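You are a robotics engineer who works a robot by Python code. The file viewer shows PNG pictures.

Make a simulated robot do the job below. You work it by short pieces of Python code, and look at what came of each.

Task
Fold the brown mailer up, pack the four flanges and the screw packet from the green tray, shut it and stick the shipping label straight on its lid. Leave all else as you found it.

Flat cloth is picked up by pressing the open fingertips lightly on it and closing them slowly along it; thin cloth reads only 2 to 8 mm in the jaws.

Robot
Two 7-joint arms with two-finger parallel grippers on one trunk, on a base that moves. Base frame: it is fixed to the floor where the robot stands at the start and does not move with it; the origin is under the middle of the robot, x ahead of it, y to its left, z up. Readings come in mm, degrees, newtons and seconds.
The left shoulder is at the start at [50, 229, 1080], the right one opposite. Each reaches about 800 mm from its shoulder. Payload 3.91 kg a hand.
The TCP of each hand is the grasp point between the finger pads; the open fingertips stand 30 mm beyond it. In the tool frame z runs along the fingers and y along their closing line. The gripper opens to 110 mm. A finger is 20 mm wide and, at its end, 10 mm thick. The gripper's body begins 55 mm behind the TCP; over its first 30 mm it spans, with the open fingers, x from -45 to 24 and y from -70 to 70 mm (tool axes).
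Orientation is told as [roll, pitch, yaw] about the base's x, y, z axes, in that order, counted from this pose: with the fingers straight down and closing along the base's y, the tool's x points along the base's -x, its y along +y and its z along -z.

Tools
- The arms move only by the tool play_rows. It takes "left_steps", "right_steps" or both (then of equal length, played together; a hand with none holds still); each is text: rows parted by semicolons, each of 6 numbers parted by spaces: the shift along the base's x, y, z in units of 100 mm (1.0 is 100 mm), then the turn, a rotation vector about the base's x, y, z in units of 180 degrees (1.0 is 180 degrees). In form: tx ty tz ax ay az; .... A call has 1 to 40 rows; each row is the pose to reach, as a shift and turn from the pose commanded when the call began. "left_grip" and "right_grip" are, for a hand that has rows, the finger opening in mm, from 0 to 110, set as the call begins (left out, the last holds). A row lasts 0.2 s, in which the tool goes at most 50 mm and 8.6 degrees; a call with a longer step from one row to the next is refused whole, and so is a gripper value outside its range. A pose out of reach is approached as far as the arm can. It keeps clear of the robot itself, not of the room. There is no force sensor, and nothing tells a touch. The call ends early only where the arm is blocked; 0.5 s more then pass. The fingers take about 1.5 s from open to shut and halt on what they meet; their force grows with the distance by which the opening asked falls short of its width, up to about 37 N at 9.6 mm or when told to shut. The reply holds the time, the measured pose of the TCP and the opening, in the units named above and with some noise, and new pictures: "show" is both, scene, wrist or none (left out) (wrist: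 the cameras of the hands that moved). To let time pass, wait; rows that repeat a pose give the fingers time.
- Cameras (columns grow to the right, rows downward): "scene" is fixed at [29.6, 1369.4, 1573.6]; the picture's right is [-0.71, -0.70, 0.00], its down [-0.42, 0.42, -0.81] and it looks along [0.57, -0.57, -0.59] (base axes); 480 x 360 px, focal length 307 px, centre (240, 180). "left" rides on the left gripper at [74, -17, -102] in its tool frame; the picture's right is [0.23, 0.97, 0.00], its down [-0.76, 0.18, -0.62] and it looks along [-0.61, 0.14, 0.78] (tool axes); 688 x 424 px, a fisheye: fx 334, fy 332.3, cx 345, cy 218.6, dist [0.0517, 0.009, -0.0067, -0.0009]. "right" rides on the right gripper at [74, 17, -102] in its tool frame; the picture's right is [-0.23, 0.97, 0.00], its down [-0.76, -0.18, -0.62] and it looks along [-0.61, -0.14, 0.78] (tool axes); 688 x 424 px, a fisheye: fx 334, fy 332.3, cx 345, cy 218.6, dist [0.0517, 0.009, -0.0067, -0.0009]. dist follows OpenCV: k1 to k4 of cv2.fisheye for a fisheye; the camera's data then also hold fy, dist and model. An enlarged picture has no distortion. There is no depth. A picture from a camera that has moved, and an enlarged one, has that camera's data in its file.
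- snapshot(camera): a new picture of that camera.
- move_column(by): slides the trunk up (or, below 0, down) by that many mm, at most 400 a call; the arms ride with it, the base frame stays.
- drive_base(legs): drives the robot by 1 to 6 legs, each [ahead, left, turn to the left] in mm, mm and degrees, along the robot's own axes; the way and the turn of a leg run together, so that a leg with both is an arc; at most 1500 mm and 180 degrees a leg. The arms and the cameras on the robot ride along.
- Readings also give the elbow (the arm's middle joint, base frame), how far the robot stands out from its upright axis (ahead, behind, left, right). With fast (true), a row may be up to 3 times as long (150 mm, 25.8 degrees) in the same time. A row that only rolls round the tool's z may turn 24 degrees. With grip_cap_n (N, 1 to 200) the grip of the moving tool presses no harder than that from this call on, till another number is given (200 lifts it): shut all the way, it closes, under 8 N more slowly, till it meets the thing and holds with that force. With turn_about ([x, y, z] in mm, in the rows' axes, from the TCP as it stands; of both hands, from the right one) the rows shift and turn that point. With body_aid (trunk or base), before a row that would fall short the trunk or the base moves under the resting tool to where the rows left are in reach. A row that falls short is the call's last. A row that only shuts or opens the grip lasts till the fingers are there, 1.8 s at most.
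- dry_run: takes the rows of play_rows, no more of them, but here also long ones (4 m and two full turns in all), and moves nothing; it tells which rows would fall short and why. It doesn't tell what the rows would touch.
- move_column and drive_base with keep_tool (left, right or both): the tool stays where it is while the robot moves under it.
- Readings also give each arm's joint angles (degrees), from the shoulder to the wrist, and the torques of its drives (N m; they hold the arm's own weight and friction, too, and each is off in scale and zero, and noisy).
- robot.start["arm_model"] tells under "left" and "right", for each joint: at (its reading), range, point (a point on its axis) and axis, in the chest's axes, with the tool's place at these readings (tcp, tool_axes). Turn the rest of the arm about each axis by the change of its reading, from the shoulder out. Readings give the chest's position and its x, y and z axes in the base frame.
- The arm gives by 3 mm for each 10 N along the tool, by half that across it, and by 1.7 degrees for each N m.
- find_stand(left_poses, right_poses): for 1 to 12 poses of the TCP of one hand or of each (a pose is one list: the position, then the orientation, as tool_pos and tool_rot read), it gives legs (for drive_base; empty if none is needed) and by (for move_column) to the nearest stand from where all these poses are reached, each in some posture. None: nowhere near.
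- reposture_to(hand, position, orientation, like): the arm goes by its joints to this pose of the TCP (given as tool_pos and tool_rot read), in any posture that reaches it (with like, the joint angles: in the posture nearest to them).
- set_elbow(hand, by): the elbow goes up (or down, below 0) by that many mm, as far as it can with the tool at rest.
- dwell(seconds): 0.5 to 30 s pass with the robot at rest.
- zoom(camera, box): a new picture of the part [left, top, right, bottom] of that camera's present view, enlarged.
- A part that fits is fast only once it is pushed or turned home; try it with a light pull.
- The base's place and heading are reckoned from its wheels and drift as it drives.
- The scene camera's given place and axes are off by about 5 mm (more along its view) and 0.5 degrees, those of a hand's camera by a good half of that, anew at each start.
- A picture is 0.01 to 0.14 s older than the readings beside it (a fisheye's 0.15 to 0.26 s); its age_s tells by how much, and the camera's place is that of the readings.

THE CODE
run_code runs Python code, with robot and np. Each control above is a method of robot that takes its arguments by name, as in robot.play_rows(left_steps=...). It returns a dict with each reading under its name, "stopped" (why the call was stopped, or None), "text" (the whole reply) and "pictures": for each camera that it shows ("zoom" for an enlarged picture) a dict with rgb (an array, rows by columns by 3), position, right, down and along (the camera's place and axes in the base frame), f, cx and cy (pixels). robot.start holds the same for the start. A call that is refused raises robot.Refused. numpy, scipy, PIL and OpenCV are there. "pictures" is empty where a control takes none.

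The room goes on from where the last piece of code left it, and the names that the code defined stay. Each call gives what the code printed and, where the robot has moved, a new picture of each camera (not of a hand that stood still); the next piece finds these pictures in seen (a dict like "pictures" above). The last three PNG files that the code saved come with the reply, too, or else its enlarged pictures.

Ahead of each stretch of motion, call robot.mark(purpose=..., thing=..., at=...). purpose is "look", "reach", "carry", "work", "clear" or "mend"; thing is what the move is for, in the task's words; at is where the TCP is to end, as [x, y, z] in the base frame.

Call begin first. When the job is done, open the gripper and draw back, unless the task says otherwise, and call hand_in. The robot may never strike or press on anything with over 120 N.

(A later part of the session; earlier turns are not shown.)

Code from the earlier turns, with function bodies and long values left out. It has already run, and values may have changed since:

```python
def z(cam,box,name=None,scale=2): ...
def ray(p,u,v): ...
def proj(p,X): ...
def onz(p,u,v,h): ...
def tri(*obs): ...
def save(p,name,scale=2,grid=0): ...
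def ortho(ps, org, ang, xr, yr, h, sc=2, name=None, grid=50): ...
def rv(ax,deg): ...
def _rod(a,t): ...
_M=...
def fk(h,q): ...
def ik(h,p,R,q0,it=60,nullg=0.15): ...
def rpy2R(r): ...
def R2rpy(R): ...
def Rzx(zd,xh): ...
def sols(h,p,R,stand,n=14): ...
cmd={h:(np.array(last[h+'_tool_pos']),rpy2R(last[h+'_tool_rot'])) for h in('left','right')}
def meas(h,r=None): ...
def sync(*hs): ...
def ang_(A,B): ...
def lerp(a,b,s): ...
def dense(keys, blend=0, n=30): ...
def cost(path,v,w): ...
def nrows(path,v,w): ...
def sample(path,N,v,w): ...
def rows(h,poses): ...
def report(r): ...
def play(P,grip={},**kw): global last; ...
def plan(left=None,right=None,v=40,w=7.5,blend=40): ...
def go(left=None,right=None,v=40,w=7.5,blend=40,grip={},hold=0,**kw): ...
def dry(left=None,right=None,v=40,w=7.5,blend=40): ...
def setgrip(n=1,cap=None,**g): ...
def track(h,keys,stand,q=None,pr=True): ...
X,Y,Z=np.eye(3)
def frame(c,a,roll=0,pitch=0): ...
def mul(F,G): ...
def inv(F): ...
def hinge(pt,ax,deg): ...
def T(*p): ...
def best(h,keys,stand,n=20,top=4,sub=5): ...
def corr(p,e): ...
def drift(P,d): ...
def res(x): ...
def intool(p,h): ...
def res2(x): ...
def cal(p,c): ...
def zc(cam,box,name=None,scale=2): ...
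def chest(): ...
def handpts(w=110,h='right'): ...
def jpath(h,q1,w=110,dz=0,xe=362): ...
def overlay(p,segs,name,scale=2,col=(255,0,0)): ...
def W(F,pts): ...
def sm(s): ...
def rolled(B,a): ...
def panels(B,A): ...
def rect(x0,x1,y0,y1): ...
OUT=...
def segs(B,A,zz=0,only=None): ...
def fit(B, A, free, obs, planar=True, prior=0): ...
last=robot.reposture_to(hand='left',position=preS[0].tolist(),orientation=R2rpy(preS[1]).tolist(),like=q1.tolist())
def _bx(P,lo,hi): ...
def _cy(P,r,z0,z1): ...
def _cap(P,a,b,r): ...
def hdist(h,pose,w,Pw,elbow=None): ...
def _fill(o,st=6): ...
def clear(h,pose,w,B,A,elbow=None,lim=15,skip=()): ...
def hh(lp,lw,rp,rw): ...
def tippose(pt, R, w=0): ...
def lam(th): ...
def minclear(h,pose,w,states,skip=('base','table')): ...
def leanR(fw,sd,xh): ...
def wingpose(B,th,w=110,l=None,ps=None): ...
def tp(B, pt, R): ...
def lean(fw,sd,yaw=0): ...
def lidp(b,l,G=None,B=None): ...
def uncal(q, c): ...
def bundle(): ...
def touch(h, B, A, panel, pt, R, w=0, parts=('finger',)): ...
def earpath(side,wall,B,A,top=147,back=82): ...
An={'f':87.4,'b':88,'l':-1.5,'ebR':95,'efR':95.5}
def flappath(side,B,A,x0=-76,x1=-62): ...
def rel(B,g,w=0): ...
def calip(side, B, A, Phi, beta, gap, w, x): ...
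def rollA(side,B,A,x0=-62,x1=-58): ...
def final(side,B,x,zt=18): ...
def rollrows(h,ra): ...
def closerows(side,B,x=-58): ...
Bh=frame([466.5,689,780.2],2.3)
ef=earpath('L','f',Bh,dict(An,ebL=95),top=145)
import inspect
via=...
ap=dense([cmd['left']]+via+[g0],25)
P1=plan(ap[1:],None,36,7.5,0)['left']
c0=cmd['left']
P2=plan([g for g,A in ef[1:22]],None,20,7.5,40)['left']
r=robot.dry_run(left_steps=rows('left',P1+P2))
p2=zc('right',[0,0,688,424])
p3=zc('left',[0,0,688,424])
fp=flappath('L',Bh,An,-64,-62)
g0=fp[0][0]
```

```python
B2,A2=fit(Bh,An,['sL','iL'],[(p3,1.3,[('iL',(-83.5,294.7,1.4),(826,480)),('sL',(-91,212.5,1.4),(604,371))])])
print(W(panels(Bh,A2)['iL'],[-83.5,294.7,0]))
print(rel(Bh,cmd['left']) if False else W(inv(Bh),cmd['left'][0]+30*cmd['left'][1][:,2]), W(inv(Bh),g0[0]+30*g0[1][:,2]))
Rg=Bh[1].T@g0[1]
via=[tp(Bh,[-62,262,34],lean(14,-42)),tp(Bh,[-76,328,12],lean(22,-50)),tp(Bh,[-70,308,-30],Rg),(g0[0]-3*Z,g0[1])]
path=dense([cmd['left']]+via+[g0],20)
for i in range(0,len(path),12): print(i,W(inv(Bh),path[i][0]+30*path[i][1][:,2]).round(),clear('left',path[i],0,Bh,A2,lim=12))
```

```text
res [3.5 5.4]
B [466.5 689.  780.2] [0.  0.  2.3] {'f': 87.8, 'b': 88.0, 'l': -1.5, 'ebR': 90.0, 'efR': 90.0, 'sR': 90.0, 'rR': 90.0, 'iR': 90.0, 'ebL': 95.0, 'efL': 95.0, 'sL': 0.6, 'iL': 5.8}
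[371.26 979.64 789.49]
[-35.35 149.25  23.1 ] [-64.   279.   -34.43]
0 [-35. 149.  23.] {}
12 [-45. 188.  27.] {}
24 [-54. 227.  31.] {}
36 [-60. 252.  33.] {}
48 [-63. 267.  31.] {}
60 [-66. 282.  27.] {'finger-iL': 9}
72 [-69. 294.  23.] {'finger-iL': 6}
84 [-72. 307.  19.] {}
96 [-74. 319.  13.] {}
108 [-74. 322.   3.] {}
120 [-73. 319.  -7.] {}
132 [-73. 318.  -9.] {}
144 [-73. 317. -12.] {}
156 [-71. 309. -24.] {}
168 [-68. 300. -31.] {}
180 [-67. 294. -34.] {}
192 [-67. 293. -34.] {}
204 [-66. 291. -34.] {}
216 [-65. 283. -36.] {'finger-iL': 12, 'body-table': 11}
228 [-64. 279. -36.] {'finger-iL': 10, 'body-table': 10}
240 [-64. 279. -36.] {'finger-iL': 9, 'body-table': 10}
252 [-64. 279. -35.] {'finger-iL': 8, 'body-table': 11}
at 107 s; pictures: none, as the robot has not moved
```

```python
via=[tp(Bh,[-64,270,40],lean(14,-42)),tp(Bh,[-78,334,16],lean(22,-50)),tp(Bh,[-72,308,-28],Rg),(g0[0]-1*Z,g0[1])]
path=dense([cmd['left']]+via+[g0],20)
print(min([min(clear('left',g,0,Bh,A2,lim=40).values() or [40]) for g in path[::6]]))
P1=plan(path[1:],None,32,7.5,0)['left']
c0=cmd['left']; cmd['left']=g0
P2=plan([g for g,A in fp[1:]],None,22,6,40)['left']; cmd['left']=c0
r=robot.dry_run(left_steps=rows('left',P1+P2));print(len(P1),len(P2),r['text'][:300])
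if 'every row is in reach' in r['text']:
    robot.mark(purpose='work',thing='left side wall of the mailer',at=[round(float(x)) for x in fp[-1][0][0]])
    play({'left':P1+P2+[P2[-1]]})
    A3=fp[-1][1]
    p2=zc('right',[0,0,688,424])
    overlay(p2,segs(Bh,A3),'b.png',1.3)
    p3=zc('left',[0,0,688,424])
    overlay(p3,segs(Bh,A3),'a.png',1.3)
```

```text
8
11 14 left hand would fall short: row 7, 8, 9, 10, 11, 12, 13, 14 (row 7: joint 7 at its end (1 is at the shoulder); short by 5.0 mm and 1.0 degrees; another posture of the arm reaches the last pose; with body_aid the robot looks for a place from which the rows are in reach)
at 107 s; pictures: scene
```

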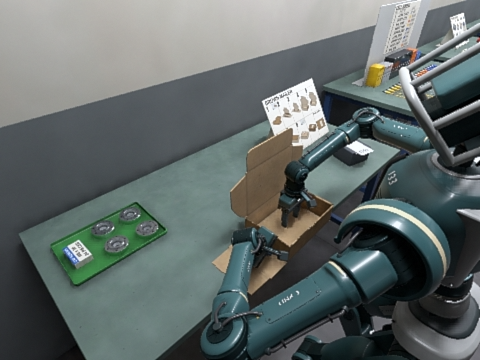

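```python
def flappath2(side,B,A,x0,x1,yaw0,fw0=24,sd0=52):
    s=1 if side=='L' else -1;h='left' if side=='L' else 'right';out=[]
    for ph in np.linspace(0,90,19):
        ld=7.5*min(1,ph/20);A2=dict(A);A2.update({'s'+side:ph,'r'+side:ld,'i'+side:ld})
        R=B[1]@lean(np.interp(ph,[15,70],[fw0,0]),-s*np.interp(ph,[40,90],[sd0,46]),np.interp(ph,[15,70],[yaw0,0]))
        out.append((touch(h,B,A2,'i'+side,(np.interp(ph,[15,85],[x0,x1]),s*np.interp(ph,[0,15,85],[279,278,262])),R),A2))
    return out
def mkflap(yaw0,fw0=24,sd0=52):
    fp=flappath2('L',Bh,An,-64,-62,yaw0,fw0,sd0);g0=fp[0][0];Rg=Bh[1].T@g0[1]
    via=[tp(Bh,[-64,270,40],lean(14,-42,yaw0*.4)),tp(Bh,[-78,334,16],lean(fw0-2,-sd0+2,yaw0*.9)),tp(Bh,[-72,308,-28],Rg),(g0[0]-1*Z,g0[1])]
    path=dense([cmd['left']]+via+[g0],20)
    P1=plan(path[1:],None,32,7.5,0)['left']
    c0=cmd['left']; cmd['left']=g0
    P2=plan([g for g,A in fp[1:]],None,22,6,40)['left']; cmd['left']=c0
    return fp,path,P1,P2
for yaw0 in(-20,20):
    fp,path,P1,P2=mkflap(yaw0)
    r=robot.dry_run(left_steps=rows('left',P1+P2));print(yaw0,len(P1),len(P2),r['text'][:200],clear('left',fp[0][0],0,Bh,An))
```

```text
-20 11 14 left hand would fall short: row 6, 7, 8, 9, 10, 11, 12, 13, 14, 15, 16 (row 6: joint 7 at its end (1 is at the shoulder); short by 5.0 mm and 1.0 degrees; another posture of the arm reaches the last p {'finger-iL': 0, 'finger-table': 13, 'body-table': 13}
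20 11 14 every row is in reach {'finger-iL': 0, 'finger-table': 11, 'body-table': 12}
at 107 s; pictures: scene
```

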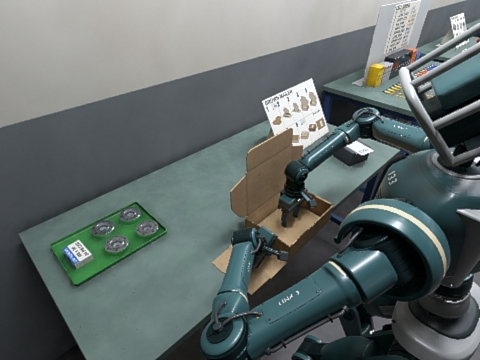

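```python
fp,path,P1,P2=mkflap(20)
for i in range(0,len(path),20): print(i,W(inv(Bh),path[i][0]+30*path[i][1][:,2]).round(),clear('left',path[i],0,Bh,A2,lim=14))
for g,A in fp[::2]: print(g[0].round(),round(A['sL']),clear('left',g,0,Bh,A,lim=14),round(hh(g,0,cmd['right'],60)))
ra=rollA('L',Bh,An)
for g,A in ra[::2]: print(g[0].round(),round(A['rL']*2+90),clear('left',g,58,Bh,A,lim=10),round(hh(g,58,cmd['right'],60)))
cr=closerows('L',Bh)
fin=tp(Bh,[-56,129.5,5.5],lean(0,-1))
print(clear('left',fin,33,Bh,dict(An,sL=90,rL=88,iL=88,ebL=90,efL=90),lim=12),hh(fin,33,cmd['right'],60))
r=robot.dry_run(left_steps=rows('left',(P1+P2)[::2]+[P2[-1]]+[g for g,A in ra[::2]]+cr[::2]+[fin]));print(r['text'][:300])
```

```text
0 [-35. 149.  23.] {'finger-efL': 13}
20 [-52. 219.  33.] {}
40 [-63. 265.  38.] {}
60 [-68. 289.  33.] {}
80 [-73. 309.  25.] {}
100 [-76. 327.  15.] {}
120 [-75. 323.  -2.] {}
140 [-75. 319.  -9.] {}
160 [-72. 307. -25.] {}
180 [-68. 294. -31.] {}
200 [-68. 292. -32.] {'finger-iL': 14}
220 [-65. 281. -34.] {'finger-iL': 9, 'finger-table': 12, 'body-table': 12}
240 [-64. 279. -35.] {'finger-iL': 8, 'finger-table': 11, 'body-table': 12}
260 [-64. 279. -34.] {'finger-iL': 8, 'finger-table': 11, 'body-table': 12}
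[383. 988. 764.] 0 {'finger-iL': 0, 'finger-table': 11, 'body-table': 12} 268
[382. 990. 808.] 10 {'finger-iL': 0} 258
[384. 978. 850.] 20 {'finger-iL': 0} 240
[386. 964. 873.] 30 {'finger-iL': 0} 225
[389. 947. 892.] 40 {'finger-iL': 0} 208
[391. 928. 907.] 50 {'finger-iL': 0} 189
[394. 907. 919.] 60 {'finger-iL': 0} 168
[396. 883. 926.] 70 {'finger-iL': 0} 145
[398. 858. 929.] 80 {'finger-iL': 0} 121
[399. 834. 929.] 90 {'finger-iL': 0} 98
[399. 824. 905.] 140 {'finger-sL': 10, 'finger-rL': 10, 'finger-iL': 0} 71
[400. 819. 897.] 152 {'finger-sL': 8, 'finger-rL': 8, 'finger-iL': 0} 68
[401. 815. 891.] 164 {'finger-sL': 6, 'finger-rL': 9, 'finger-iL': 0} 64
[402. 811. 883.] 176 {'finger-efL': 9, 'finger-sL': 4, 'finger-rL': 10, 'finger-iL': 0} 61
[402. 806. 877.] 188 {'finger-efL': 7, 'finger-sL': 2, 'finger-rL': 8, 'finger-iL': 0} 57
[403. 801. 868.] 200 {'finger-efL': 6, 'finger-sL': 2, 'finger-rL': 7, 'finger-iL': 0} 53
[404. 797. 858.] 212 {'finger-efL': 5, 'finger-sL': 1, 'finger-rL': 5, 'finger-iL': 0} 40
{'finger-base': 4, 'finger-sL': 11, 'body-sL': 10, 'finger-rL': 11, 'body-rL': 10, 'finger-iL': 8, 'body-iL': 10, 'finger-table': 6} 49
every row is in reach
at 107 s; pictures: scene
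```

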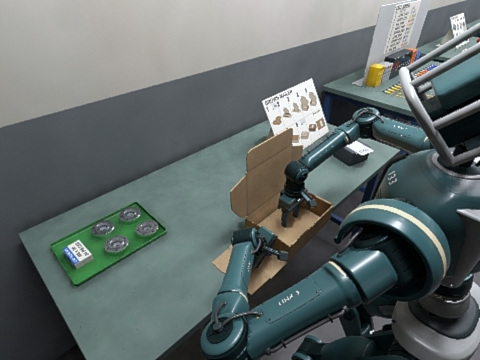

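```python
robot.mark(purpose='work',thing='left side wall of the mailer',at=[round(float(x)) for x in fp[-1][0][0]])
play({'left':P1+P2+[P2[-1]]})
A3=dict(fp[-1][1],ebL=92,efL=92)
p2=zc('right',[0,0,688,424])
overlay(p2,segs(Bh,A3),'b.png',1.3)
p3=zc('left',[0,0,688,424])
overlay(p3,segs(Bh,A3),'a.png',1.3)
```

```text
t 113.3 stopped None
  left [399.1 833.  929.4] err [ 0.5 -0.8  0.2] 0.2deg w 0.1 q [  20   50  -24  128  -92   76 -128]
  right [480.4 661.2 812.8] err [ 0.8 -0.3  8.2] 0.2deg w 59.4 q [  86   19 -110   95   84  -69   76]
at 113 s; pictures: scene, left, b.png, a.png
```

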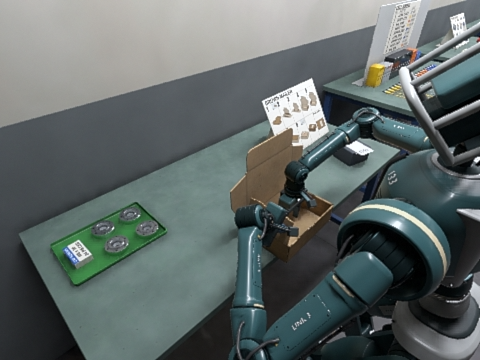

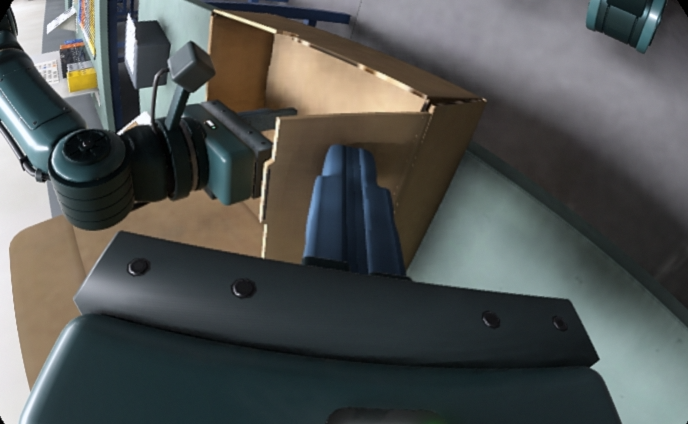

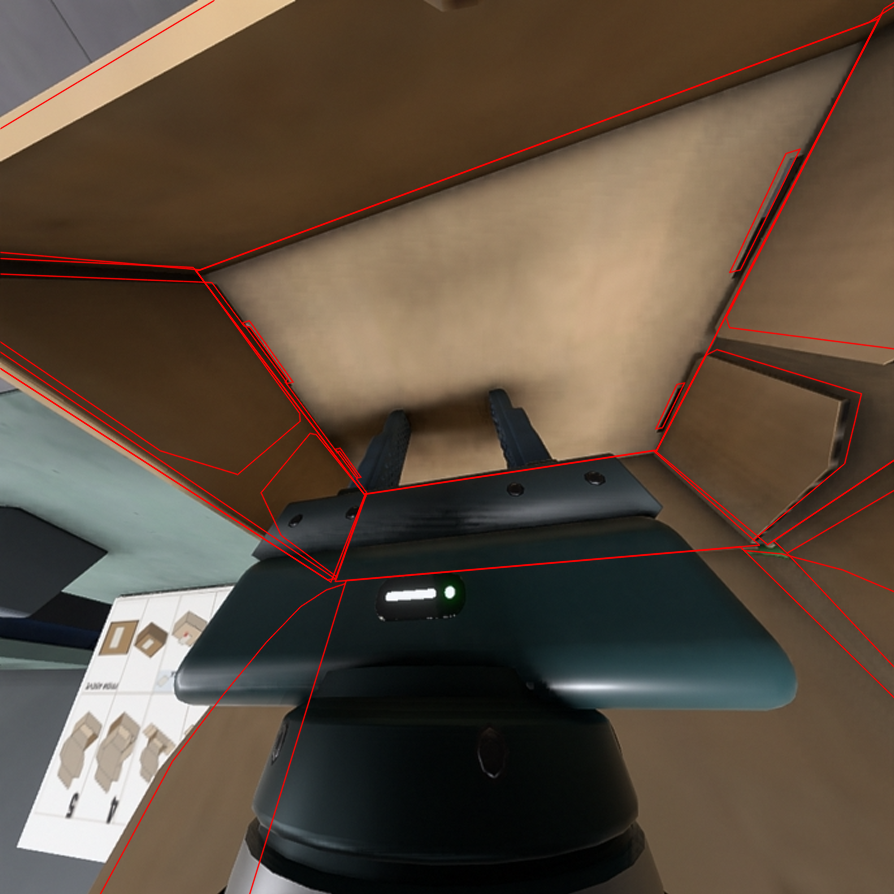

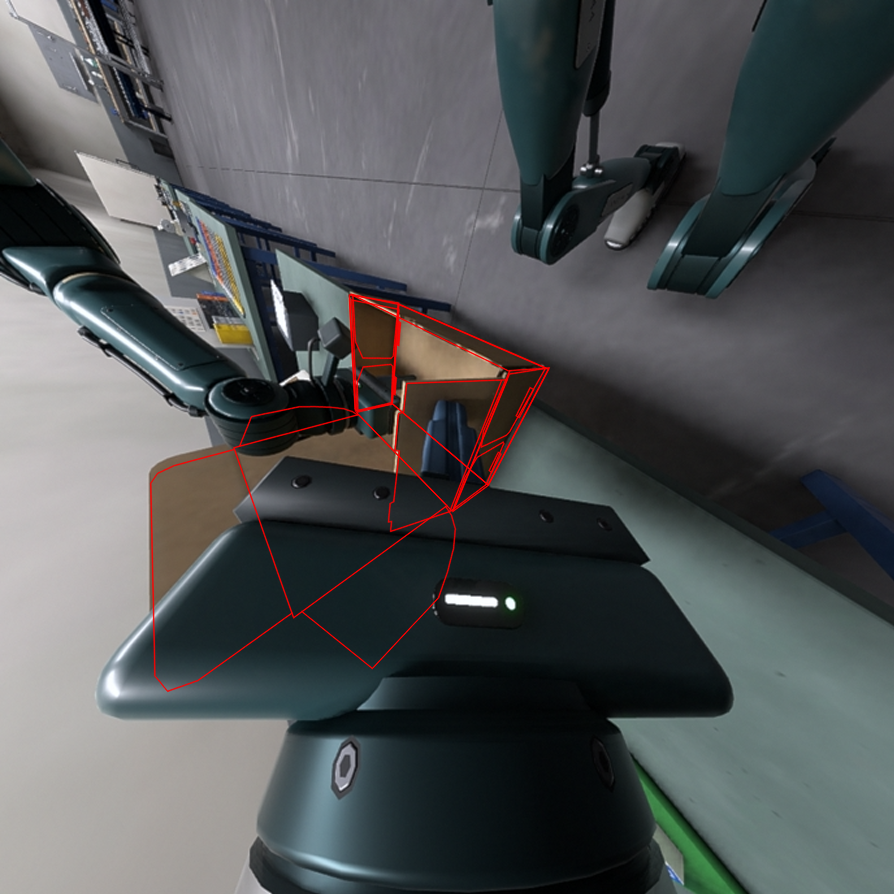

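```python
robot.mark(purpose='work',thing='left side wall of the mailer, rolled over the ears',at=[round(float(x)) for x in fin[0]])
play({'left':rollrows('left',ra)},{'left':58})
A3=dict(ra[-1][1])
p2=zc('right',[0,0,688,424])
overlay(p2,segs(Bh,A3),'b.png',1.3)
p3=zc('left',[172,0,516,300])
overlay(p3,segs(Bh,A3),'a.png',1.3)
```

```text
t 115.7 stopped None
  left [404.4 797.9 859.1] err [0.3 0.5 1.6] 0.4deg w 57.8 q [  44   34  -58  122 -120  102 -106]
  right [480.4 661.2 812.8] err [ 0.8 -0.3  8.2] 0.2deg w 59.4 q [  86   19 -110   95   84  -69   76]
at 116 s; pictures: scene, left, b.png, a.png
```

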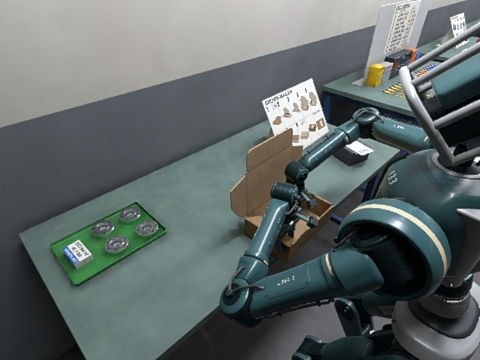

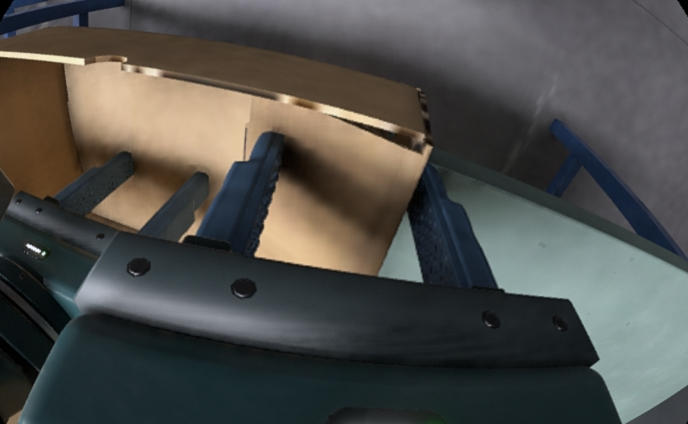

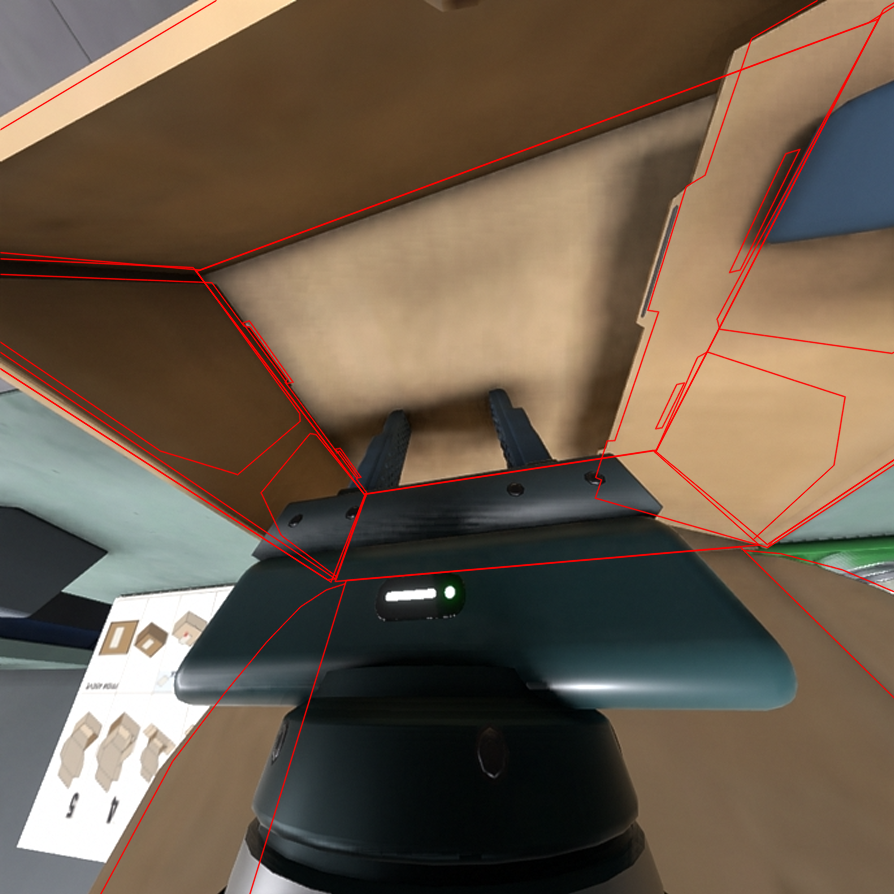

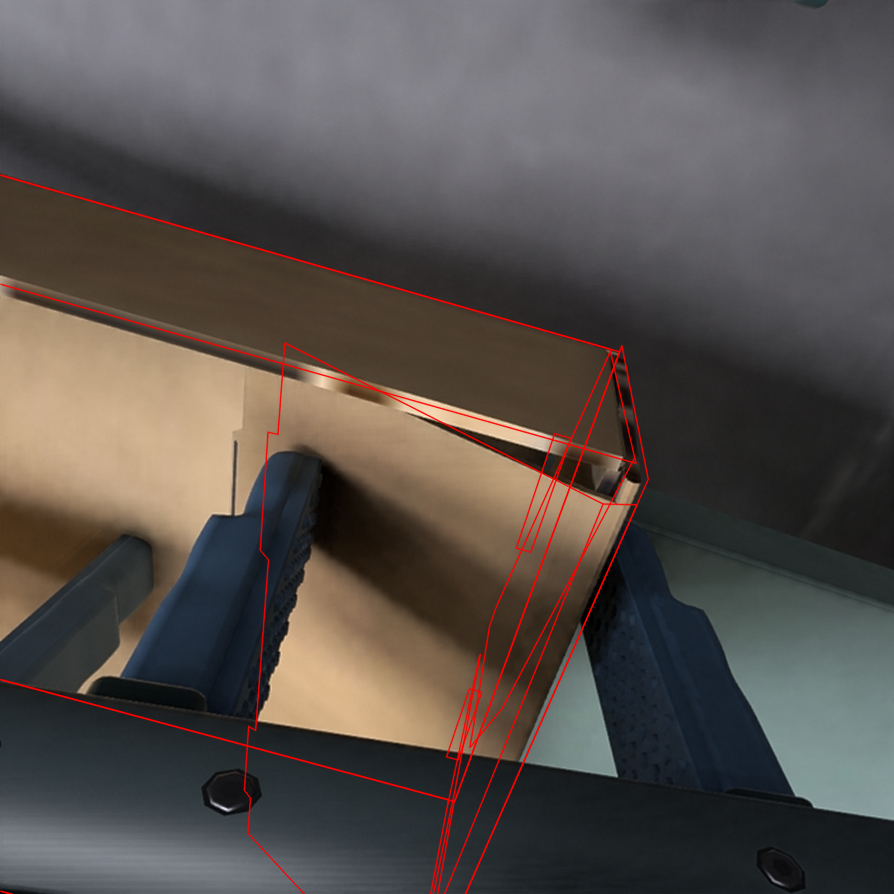

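```python
cr=closerows('L',Bh)
mid=tp(Bh,[-57,130,12],lean(0,-.5))
play({'left':cr[:-1]+[mid,fin]},{'left':0},grip_cap_n=7.5)
A3=dict(An,sL=90,rL=85,iL=85,ebL=90,efL=90)
p2=zc('right',[0,0,688,424])
overlay(p2,segs(Bh,A3),'b.png',1.3)
p3=zc('left',[172,0,516,300])
overlay(p3,segs(Bh,A3),'a.png',1.3)
```

```text
t 117.7 stopped None
  left [406.3 813.4 819.4] err [ 1.  -3.3  3.7] 1.2deg w 37.7 q [  48   37  -70  119 -121   97 -104]
  right [480.2 663.2 813.6] err [0.6 1.7 9. ] 0.2deg w 59.3 q [  86   18 -110   95   84  -69   76]
at 119 s; pictures: scene, left, b.png, a.png
```

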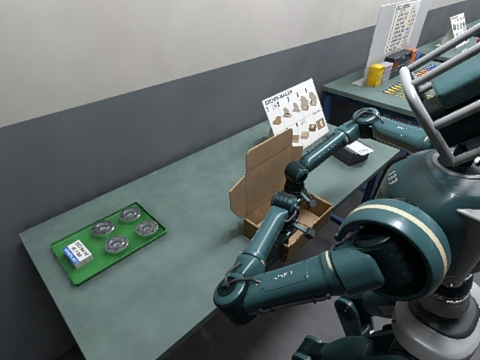

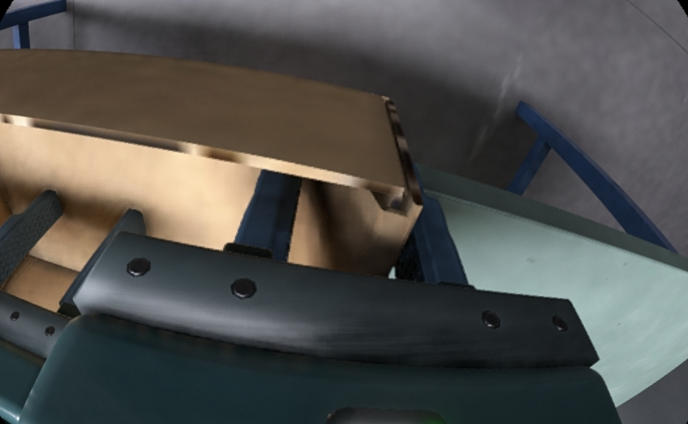

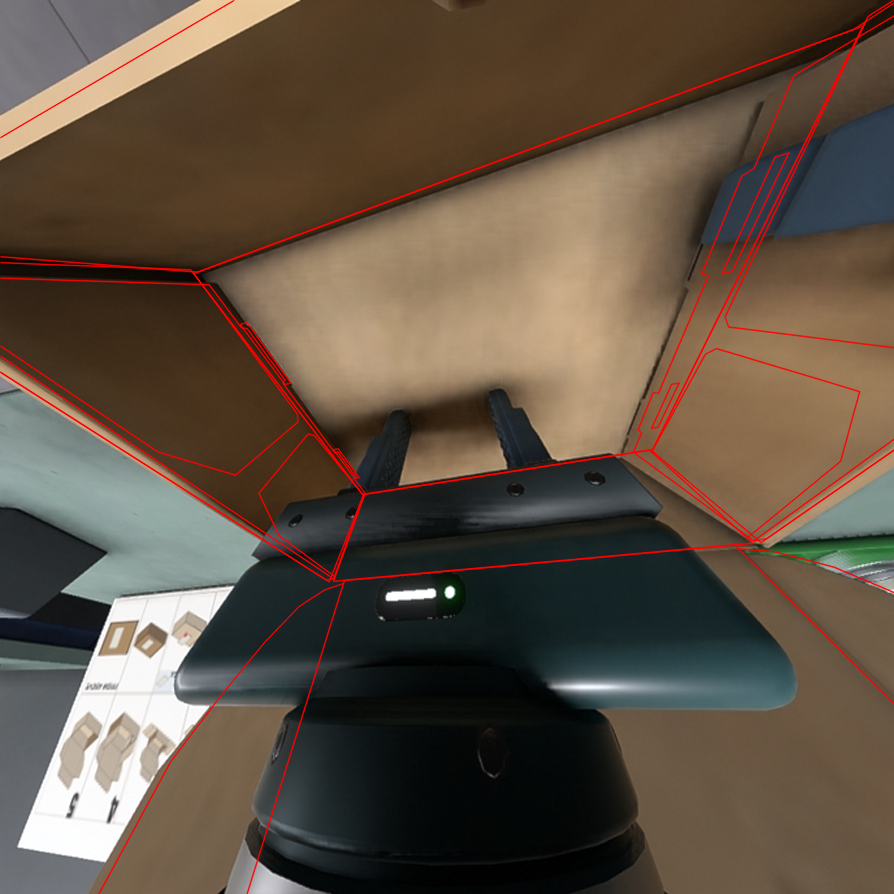

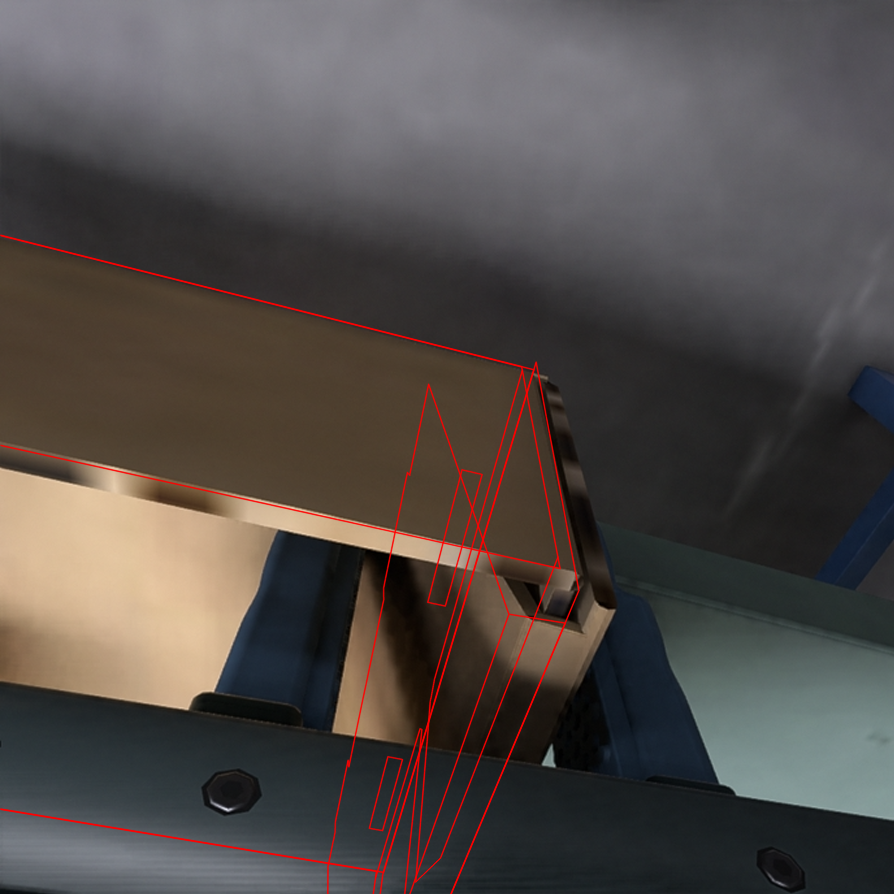

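```python
fin2=tp(Bh,[-56,131,5.5],lean(0,-1))
play({'left':[lerp(fin,fin2,s) for s in(.3,.6,1,1,1,1)]},{'left':0},grip_cap_n=200)
A3=dict(An,sL=90,rL=90,iL=90,ebL=90,efL=90)
p2=zc('right',[0,0,688,424])
overlay(p2,segs(Bh,A3),'b.png',1.3)
p3=zc('left',[172,0,516,300])
overlay(p3,segs(Bh,A3),'a.png',1.3)
```

```text
t 122.2 stopped None
  left [405.3 823.  819.5] err [0.  4.8 3.8] 0.5deg w 9.6 q [  49   38  -70  119 -122   98 -104]
  right [480.3 663.1 813.6] err [0.7 1.6 9. ] 0.2deg w 59.6 q [  86   19 -110   95   84  -69   76]
at 122 s; pictures: scene, left, b.png, a.png
```

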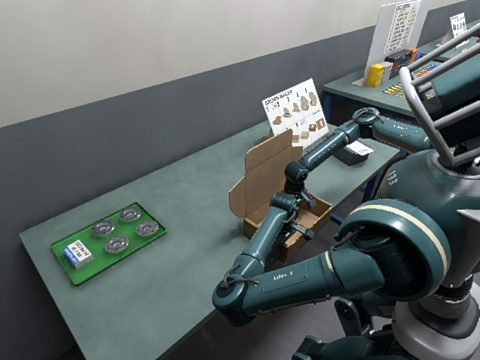

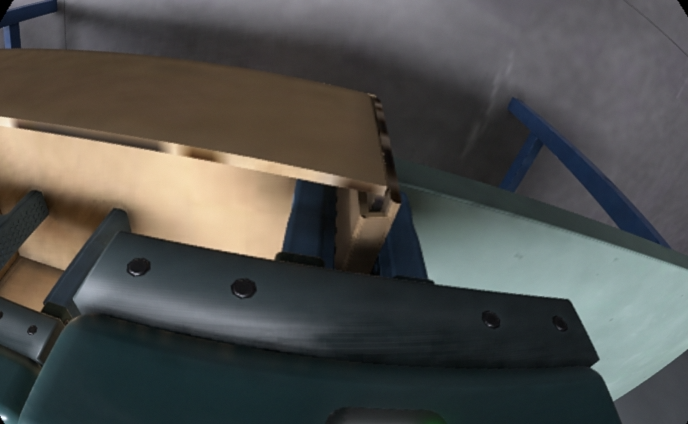

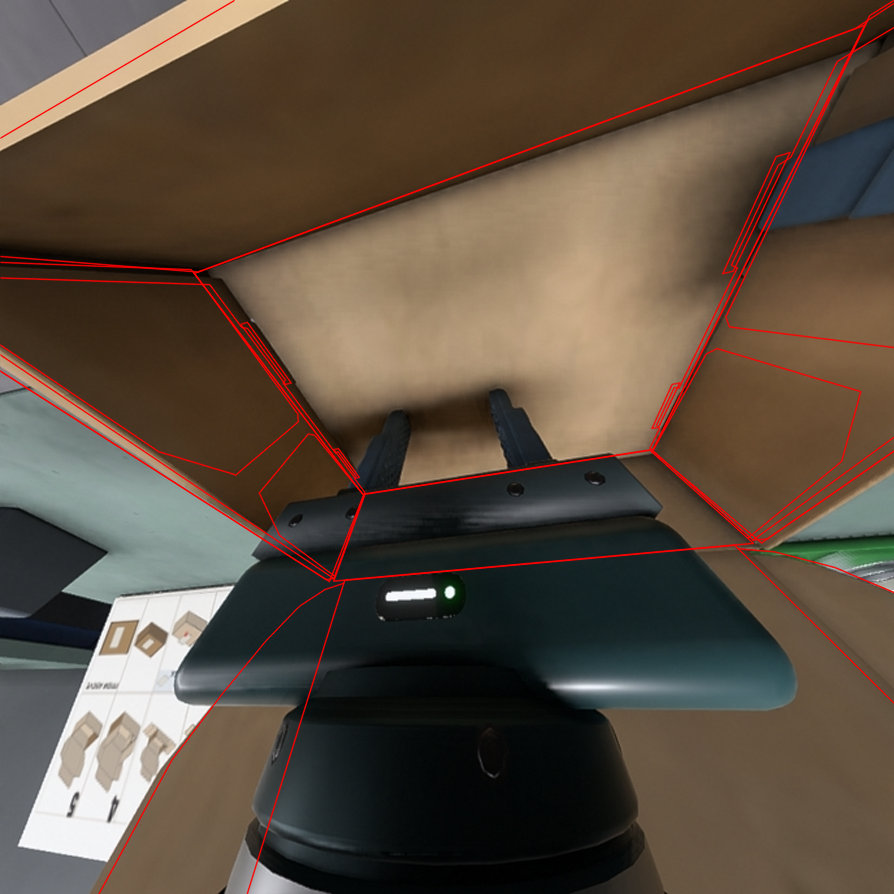

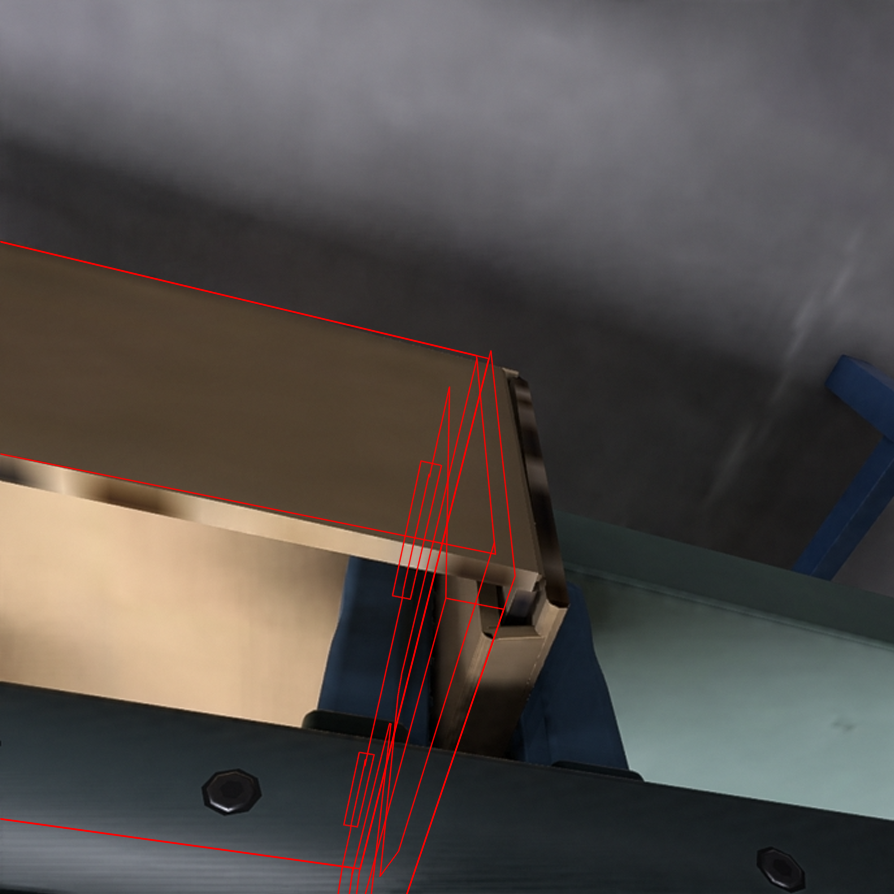

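```python
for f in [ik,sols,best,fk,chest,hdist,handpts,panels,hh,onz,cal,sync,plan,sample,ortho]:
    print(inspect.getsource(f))
print(OUT['wL'],OUT['t'],OUT['l'])
pt_=zc('scene',[45,190,175,290],'tray.png',2.5)
```

```text
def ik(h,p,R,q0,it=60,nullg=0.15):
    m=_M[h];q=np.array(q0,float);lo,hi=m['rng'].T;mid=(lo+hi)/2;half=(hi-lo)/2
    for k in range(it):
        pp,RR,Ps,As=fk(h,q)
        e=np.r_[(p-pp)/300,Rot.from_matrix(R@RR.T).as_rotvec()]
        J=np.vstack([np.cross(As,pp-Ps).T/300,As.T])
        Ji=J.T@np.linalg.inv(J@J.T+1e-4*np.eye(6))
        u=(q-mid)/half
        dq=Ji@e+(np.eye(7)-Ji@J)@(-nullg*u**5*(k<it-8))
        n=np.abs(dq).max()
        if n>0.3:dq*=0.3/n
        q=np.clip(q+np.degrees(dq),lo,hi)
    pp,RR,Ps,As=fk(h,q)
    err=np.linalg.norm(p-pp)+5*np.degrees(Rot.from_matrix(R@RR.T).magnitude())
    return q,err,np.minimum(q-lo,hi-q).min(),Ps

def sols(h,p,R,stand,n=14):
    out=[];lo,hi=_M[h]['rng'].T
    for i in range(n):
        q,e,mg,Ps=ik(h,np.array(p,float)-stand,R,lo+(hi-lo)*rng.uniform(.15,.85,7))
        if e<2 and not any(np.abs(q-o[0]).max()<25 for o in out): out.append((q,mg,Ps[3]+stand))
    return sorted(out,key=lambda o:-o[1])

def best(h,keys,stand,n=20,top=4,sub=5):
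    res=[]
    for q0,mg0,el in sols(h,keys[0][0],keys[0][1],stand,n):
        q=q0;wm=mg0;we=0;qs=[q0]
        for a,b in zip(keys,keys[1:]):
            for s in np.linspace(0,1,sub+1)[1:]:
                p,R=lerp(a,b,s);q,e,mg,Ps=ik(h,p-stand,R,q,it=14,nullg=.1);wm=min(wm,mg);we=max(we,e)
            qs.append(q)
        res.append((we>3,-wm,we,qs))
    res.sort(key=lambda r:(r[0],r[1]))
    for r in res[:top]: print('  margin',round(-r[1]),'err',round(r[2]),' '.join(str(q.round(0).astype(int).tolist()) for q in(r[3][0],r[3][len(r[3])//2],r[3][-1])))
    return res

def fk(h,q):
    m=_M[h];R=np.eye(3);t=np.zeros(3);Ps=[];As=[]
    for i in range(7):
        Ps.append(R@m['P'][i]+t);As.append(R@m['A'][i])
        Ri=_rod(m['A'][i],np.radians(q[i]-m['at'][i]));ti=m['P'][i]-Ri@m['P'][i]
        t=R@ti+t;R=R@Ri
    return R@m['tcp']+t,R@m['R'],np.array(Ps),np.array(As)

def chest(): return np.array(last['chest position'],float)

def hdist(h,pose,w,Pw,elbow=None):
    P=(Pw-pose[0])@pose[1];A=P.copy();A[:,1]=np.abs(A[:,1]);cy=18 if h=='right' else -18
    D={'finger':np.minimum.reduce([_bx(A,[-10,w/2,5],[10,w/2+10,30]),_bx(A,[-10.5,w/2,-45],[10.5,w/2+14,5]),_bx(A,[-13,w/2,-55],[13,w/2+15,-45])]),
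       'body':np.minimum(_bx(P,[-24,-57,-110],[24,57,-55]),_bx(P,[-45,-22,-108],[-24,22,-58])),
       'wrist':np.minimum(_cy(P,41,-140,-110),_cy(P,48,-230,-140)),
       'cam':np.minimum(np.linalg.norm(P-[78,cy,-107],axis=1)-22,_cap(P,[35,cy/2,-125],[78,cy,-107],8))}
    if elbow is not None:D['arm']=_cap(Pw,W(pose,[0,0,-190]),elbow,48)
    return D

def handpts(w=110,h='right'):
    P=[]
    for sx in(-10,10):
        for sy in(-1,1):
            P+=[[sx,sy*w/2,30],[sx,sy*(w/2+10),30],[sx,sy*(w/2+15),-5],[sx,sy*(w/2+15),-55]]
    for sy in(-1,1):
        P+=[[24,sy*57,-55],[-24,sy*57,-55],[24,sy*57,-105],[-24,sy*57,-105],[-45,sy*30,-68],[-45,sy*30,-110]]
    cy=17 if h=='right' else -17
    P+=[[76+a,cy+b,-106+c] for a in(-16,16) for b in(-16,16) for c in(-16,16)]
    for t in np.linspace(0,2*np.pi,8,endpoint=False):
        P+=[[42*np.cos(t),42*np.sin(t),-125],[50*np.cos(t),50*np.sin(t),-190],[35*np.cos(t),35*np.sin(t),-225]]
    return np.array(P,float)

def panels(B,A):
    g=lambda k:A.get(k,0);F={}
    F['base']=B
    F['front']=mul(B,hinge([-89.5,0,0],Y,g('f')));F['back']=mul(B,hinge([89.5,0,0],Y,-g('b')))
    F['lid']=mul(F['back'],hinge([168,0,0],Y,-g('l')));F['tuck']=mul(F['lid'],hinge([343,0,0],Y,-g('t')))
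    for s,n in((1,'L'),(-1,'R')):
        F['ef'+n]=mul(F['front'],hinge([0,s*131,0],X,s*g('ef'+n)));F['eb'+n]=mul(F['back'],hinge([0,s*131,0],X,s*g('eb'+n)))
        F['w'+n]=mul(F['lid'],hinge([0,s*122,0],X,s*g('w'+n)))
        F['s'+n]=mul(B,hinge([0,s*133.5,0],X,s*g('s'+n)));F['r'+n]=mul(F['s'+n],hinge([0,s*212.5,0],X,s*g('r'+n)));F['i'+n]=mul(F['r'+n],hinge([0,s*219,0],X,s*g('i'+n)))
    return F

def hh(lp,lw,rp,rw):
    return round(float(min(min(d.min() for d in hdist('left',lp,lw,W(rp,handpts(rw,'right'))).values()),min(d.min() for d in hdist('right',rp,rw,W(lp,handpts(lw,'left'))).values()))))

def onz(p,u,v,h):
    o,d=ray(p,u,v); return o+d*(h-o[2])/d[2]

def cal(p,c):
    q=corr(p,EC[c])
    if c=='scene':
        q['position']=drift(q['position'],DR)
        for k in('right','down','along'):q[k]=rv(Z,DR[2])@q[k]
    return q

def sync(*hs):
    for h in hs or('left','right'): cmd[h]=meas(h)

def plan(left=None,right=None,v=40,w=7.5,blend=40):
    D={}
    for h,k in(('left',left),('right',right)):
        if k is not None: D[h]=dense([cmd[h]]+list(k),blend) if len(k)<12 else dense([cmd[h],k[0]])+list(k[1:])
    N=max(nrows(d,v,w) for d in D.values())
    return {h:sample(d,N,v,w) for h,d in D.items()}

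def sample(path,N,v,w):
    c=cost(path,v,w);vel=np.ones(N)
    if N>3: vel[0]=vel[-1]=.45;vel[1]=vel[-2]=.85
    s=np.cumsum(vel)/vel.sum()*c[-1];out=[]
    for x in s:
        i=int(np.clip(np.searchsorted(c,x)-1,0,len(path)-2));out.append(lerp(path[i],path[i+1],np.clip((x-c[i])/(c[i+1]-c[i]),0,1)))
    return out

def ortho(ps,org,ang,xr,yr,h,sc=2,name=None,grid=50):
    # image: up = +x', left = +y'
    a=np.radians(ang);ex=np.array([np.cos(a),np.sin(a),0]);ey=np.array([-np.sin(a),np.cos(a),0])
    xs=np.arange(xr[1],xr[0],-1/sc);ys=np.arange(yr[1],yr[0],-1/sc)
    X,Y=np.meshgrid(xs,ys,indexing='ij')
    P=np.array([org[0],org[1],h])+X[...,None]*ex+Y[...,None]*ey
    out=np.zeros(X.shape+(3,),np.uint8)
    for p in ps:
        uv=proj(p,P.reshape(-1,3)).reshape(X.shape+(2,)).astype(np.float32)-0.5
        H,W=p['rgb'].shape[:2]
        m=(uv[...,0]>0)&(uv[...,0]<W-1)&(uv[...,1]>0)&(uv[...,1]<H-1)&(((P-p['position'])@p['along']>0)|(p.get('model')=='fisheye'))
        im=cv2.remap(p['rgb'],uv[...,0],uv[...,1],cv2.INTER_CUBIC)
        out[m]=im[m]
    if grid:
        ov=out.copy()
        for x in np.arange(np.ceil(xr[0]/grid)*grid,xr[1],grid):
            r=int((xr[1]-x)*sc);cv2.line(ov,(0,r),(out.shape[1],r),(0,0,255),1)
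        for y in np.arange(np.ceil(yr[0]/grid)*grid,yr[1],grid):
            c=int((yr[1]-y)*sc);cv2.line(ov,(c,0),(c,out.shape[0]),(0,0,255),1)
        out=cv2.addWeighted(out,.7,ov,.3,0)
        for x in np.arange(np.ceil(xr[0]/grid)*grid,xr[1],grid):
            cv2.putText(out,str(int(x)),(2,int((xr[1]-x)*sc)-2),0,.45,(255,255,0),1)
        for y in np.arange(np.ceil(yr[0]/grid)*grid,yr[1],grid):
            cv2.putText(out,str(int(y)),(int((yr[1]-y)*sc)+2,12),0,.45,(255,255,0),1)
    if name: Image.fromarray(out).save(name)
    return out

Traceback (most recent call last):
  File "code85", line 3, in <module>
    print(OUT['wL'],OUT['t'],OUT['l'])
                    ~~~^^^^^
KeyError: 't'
at 122 s; pictures: none, as the robot has not moved
```

```python
print(OUT['wL'],OUT['tuck'],OUT['lid'])
q,e,mg,Ps=ik('left',cmd['left'][0]-chest(),cmd['left'][1],last['left_joint angles'])
print(Ps, np.linalg.norm(Ps[3]-Ps[1]),np.linalg.norm(Ps[5]-Ps[3]),np.linalg.norm(cmd['left'][0]-chest()-Ps[5]),_M['left']['rng'],_M['right']['rng'],chest())
pt_=zc('scene',[45,190,175,290],'tray.png',2.5)
pt2=zc('scene',[50,215,135,280],'tray2.png',2.5)
pt3=zc('scene',[85,195,170,260],'tray3.png',2.5)
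```

```text
[array([[170. , 122. ],
       [173. , 136. ],
       [182. , 152. ],
       [200. , 167. ],
       [222. , 180. ],
       [244. , 190.5],
       [311.5, 190.5],
       [337. , 122. ]])] [[(343, 118), (397, 118), (410, 112), (415, 98), (415, -98), (410, -112), (397, -118), (343, -118)]] [[(168, -122), (343, -122), (343, 122), (168, 122), (168, -122)]]
[[  50.    164.6     0.  ]
 [  50.    229.      0.  ]
 [ 119.33  287.16  -21.47]
 [ 292.16  407.37  -77.69]
 [ 323.79  317.48 -100.76]
 [ 352.13  118.31 -134.94]
 [ 352.12  117.26 -189.93]] 310.633190548273 300.71313716934264 190.00017120122592 [[ -66.  170.]
 [ -23.  147.]
 [-147.  147.]
 [   2.  144.]
 [-164.  164.]
 [-115.  115.]
 [-172.  172.]] [[ -66.  170.]
 [ -23.  147.]
 [-147.  147.]
 [   2.  144.]
 [-164.  164.]
 [-115.  115.]
 [-172.  172.]] [  53.   703.3 1140.6]
Traceback (most recent call last):
  File "code86", line 4, in <module>
    pt_=zc('scene',[45,190,175,290],'tray.png',2.5)
  File "code14", line 23, in zc
    def zc(cam,box,name=None,scale=2): return cal(z(cam,box,name,scale),cam)
                                                  ~^^^^^^^^^^^^^^^^^^^^
  File "code2", line 7, in z
    im=Image.fromarray(p['rgb']); im=im.resize((im.width*scale,im.height*scale),Image.LANCZOS); im.save(name)
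                                     ~~~~~~~~~^^^^^^^^^^^^^^^^^^^^^^^^^^^^^^^^^^^^^^^^^^^^^^^^
TypeError: 'float' object cannot be interpreted as an integer
at 122 s; pictures: 224_zoom.png
```

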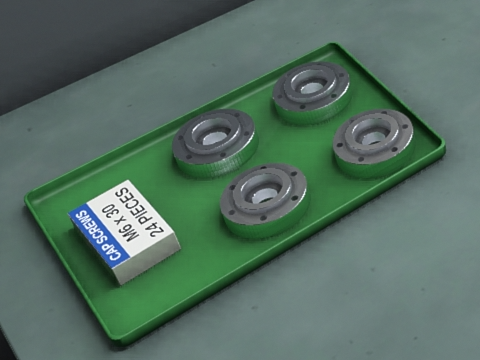

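```python
pt_=zc('scene',[45,190,175,290],'tray.png',2)
pt2=zc('scene',[55,225,135,285],'tray2.png',2)
pt3=zc('scene',[85,200,165,260],'tray3.png',2)
```

```text
at 122 s; pictures: tray.png, tray2.png, tray3.png
```

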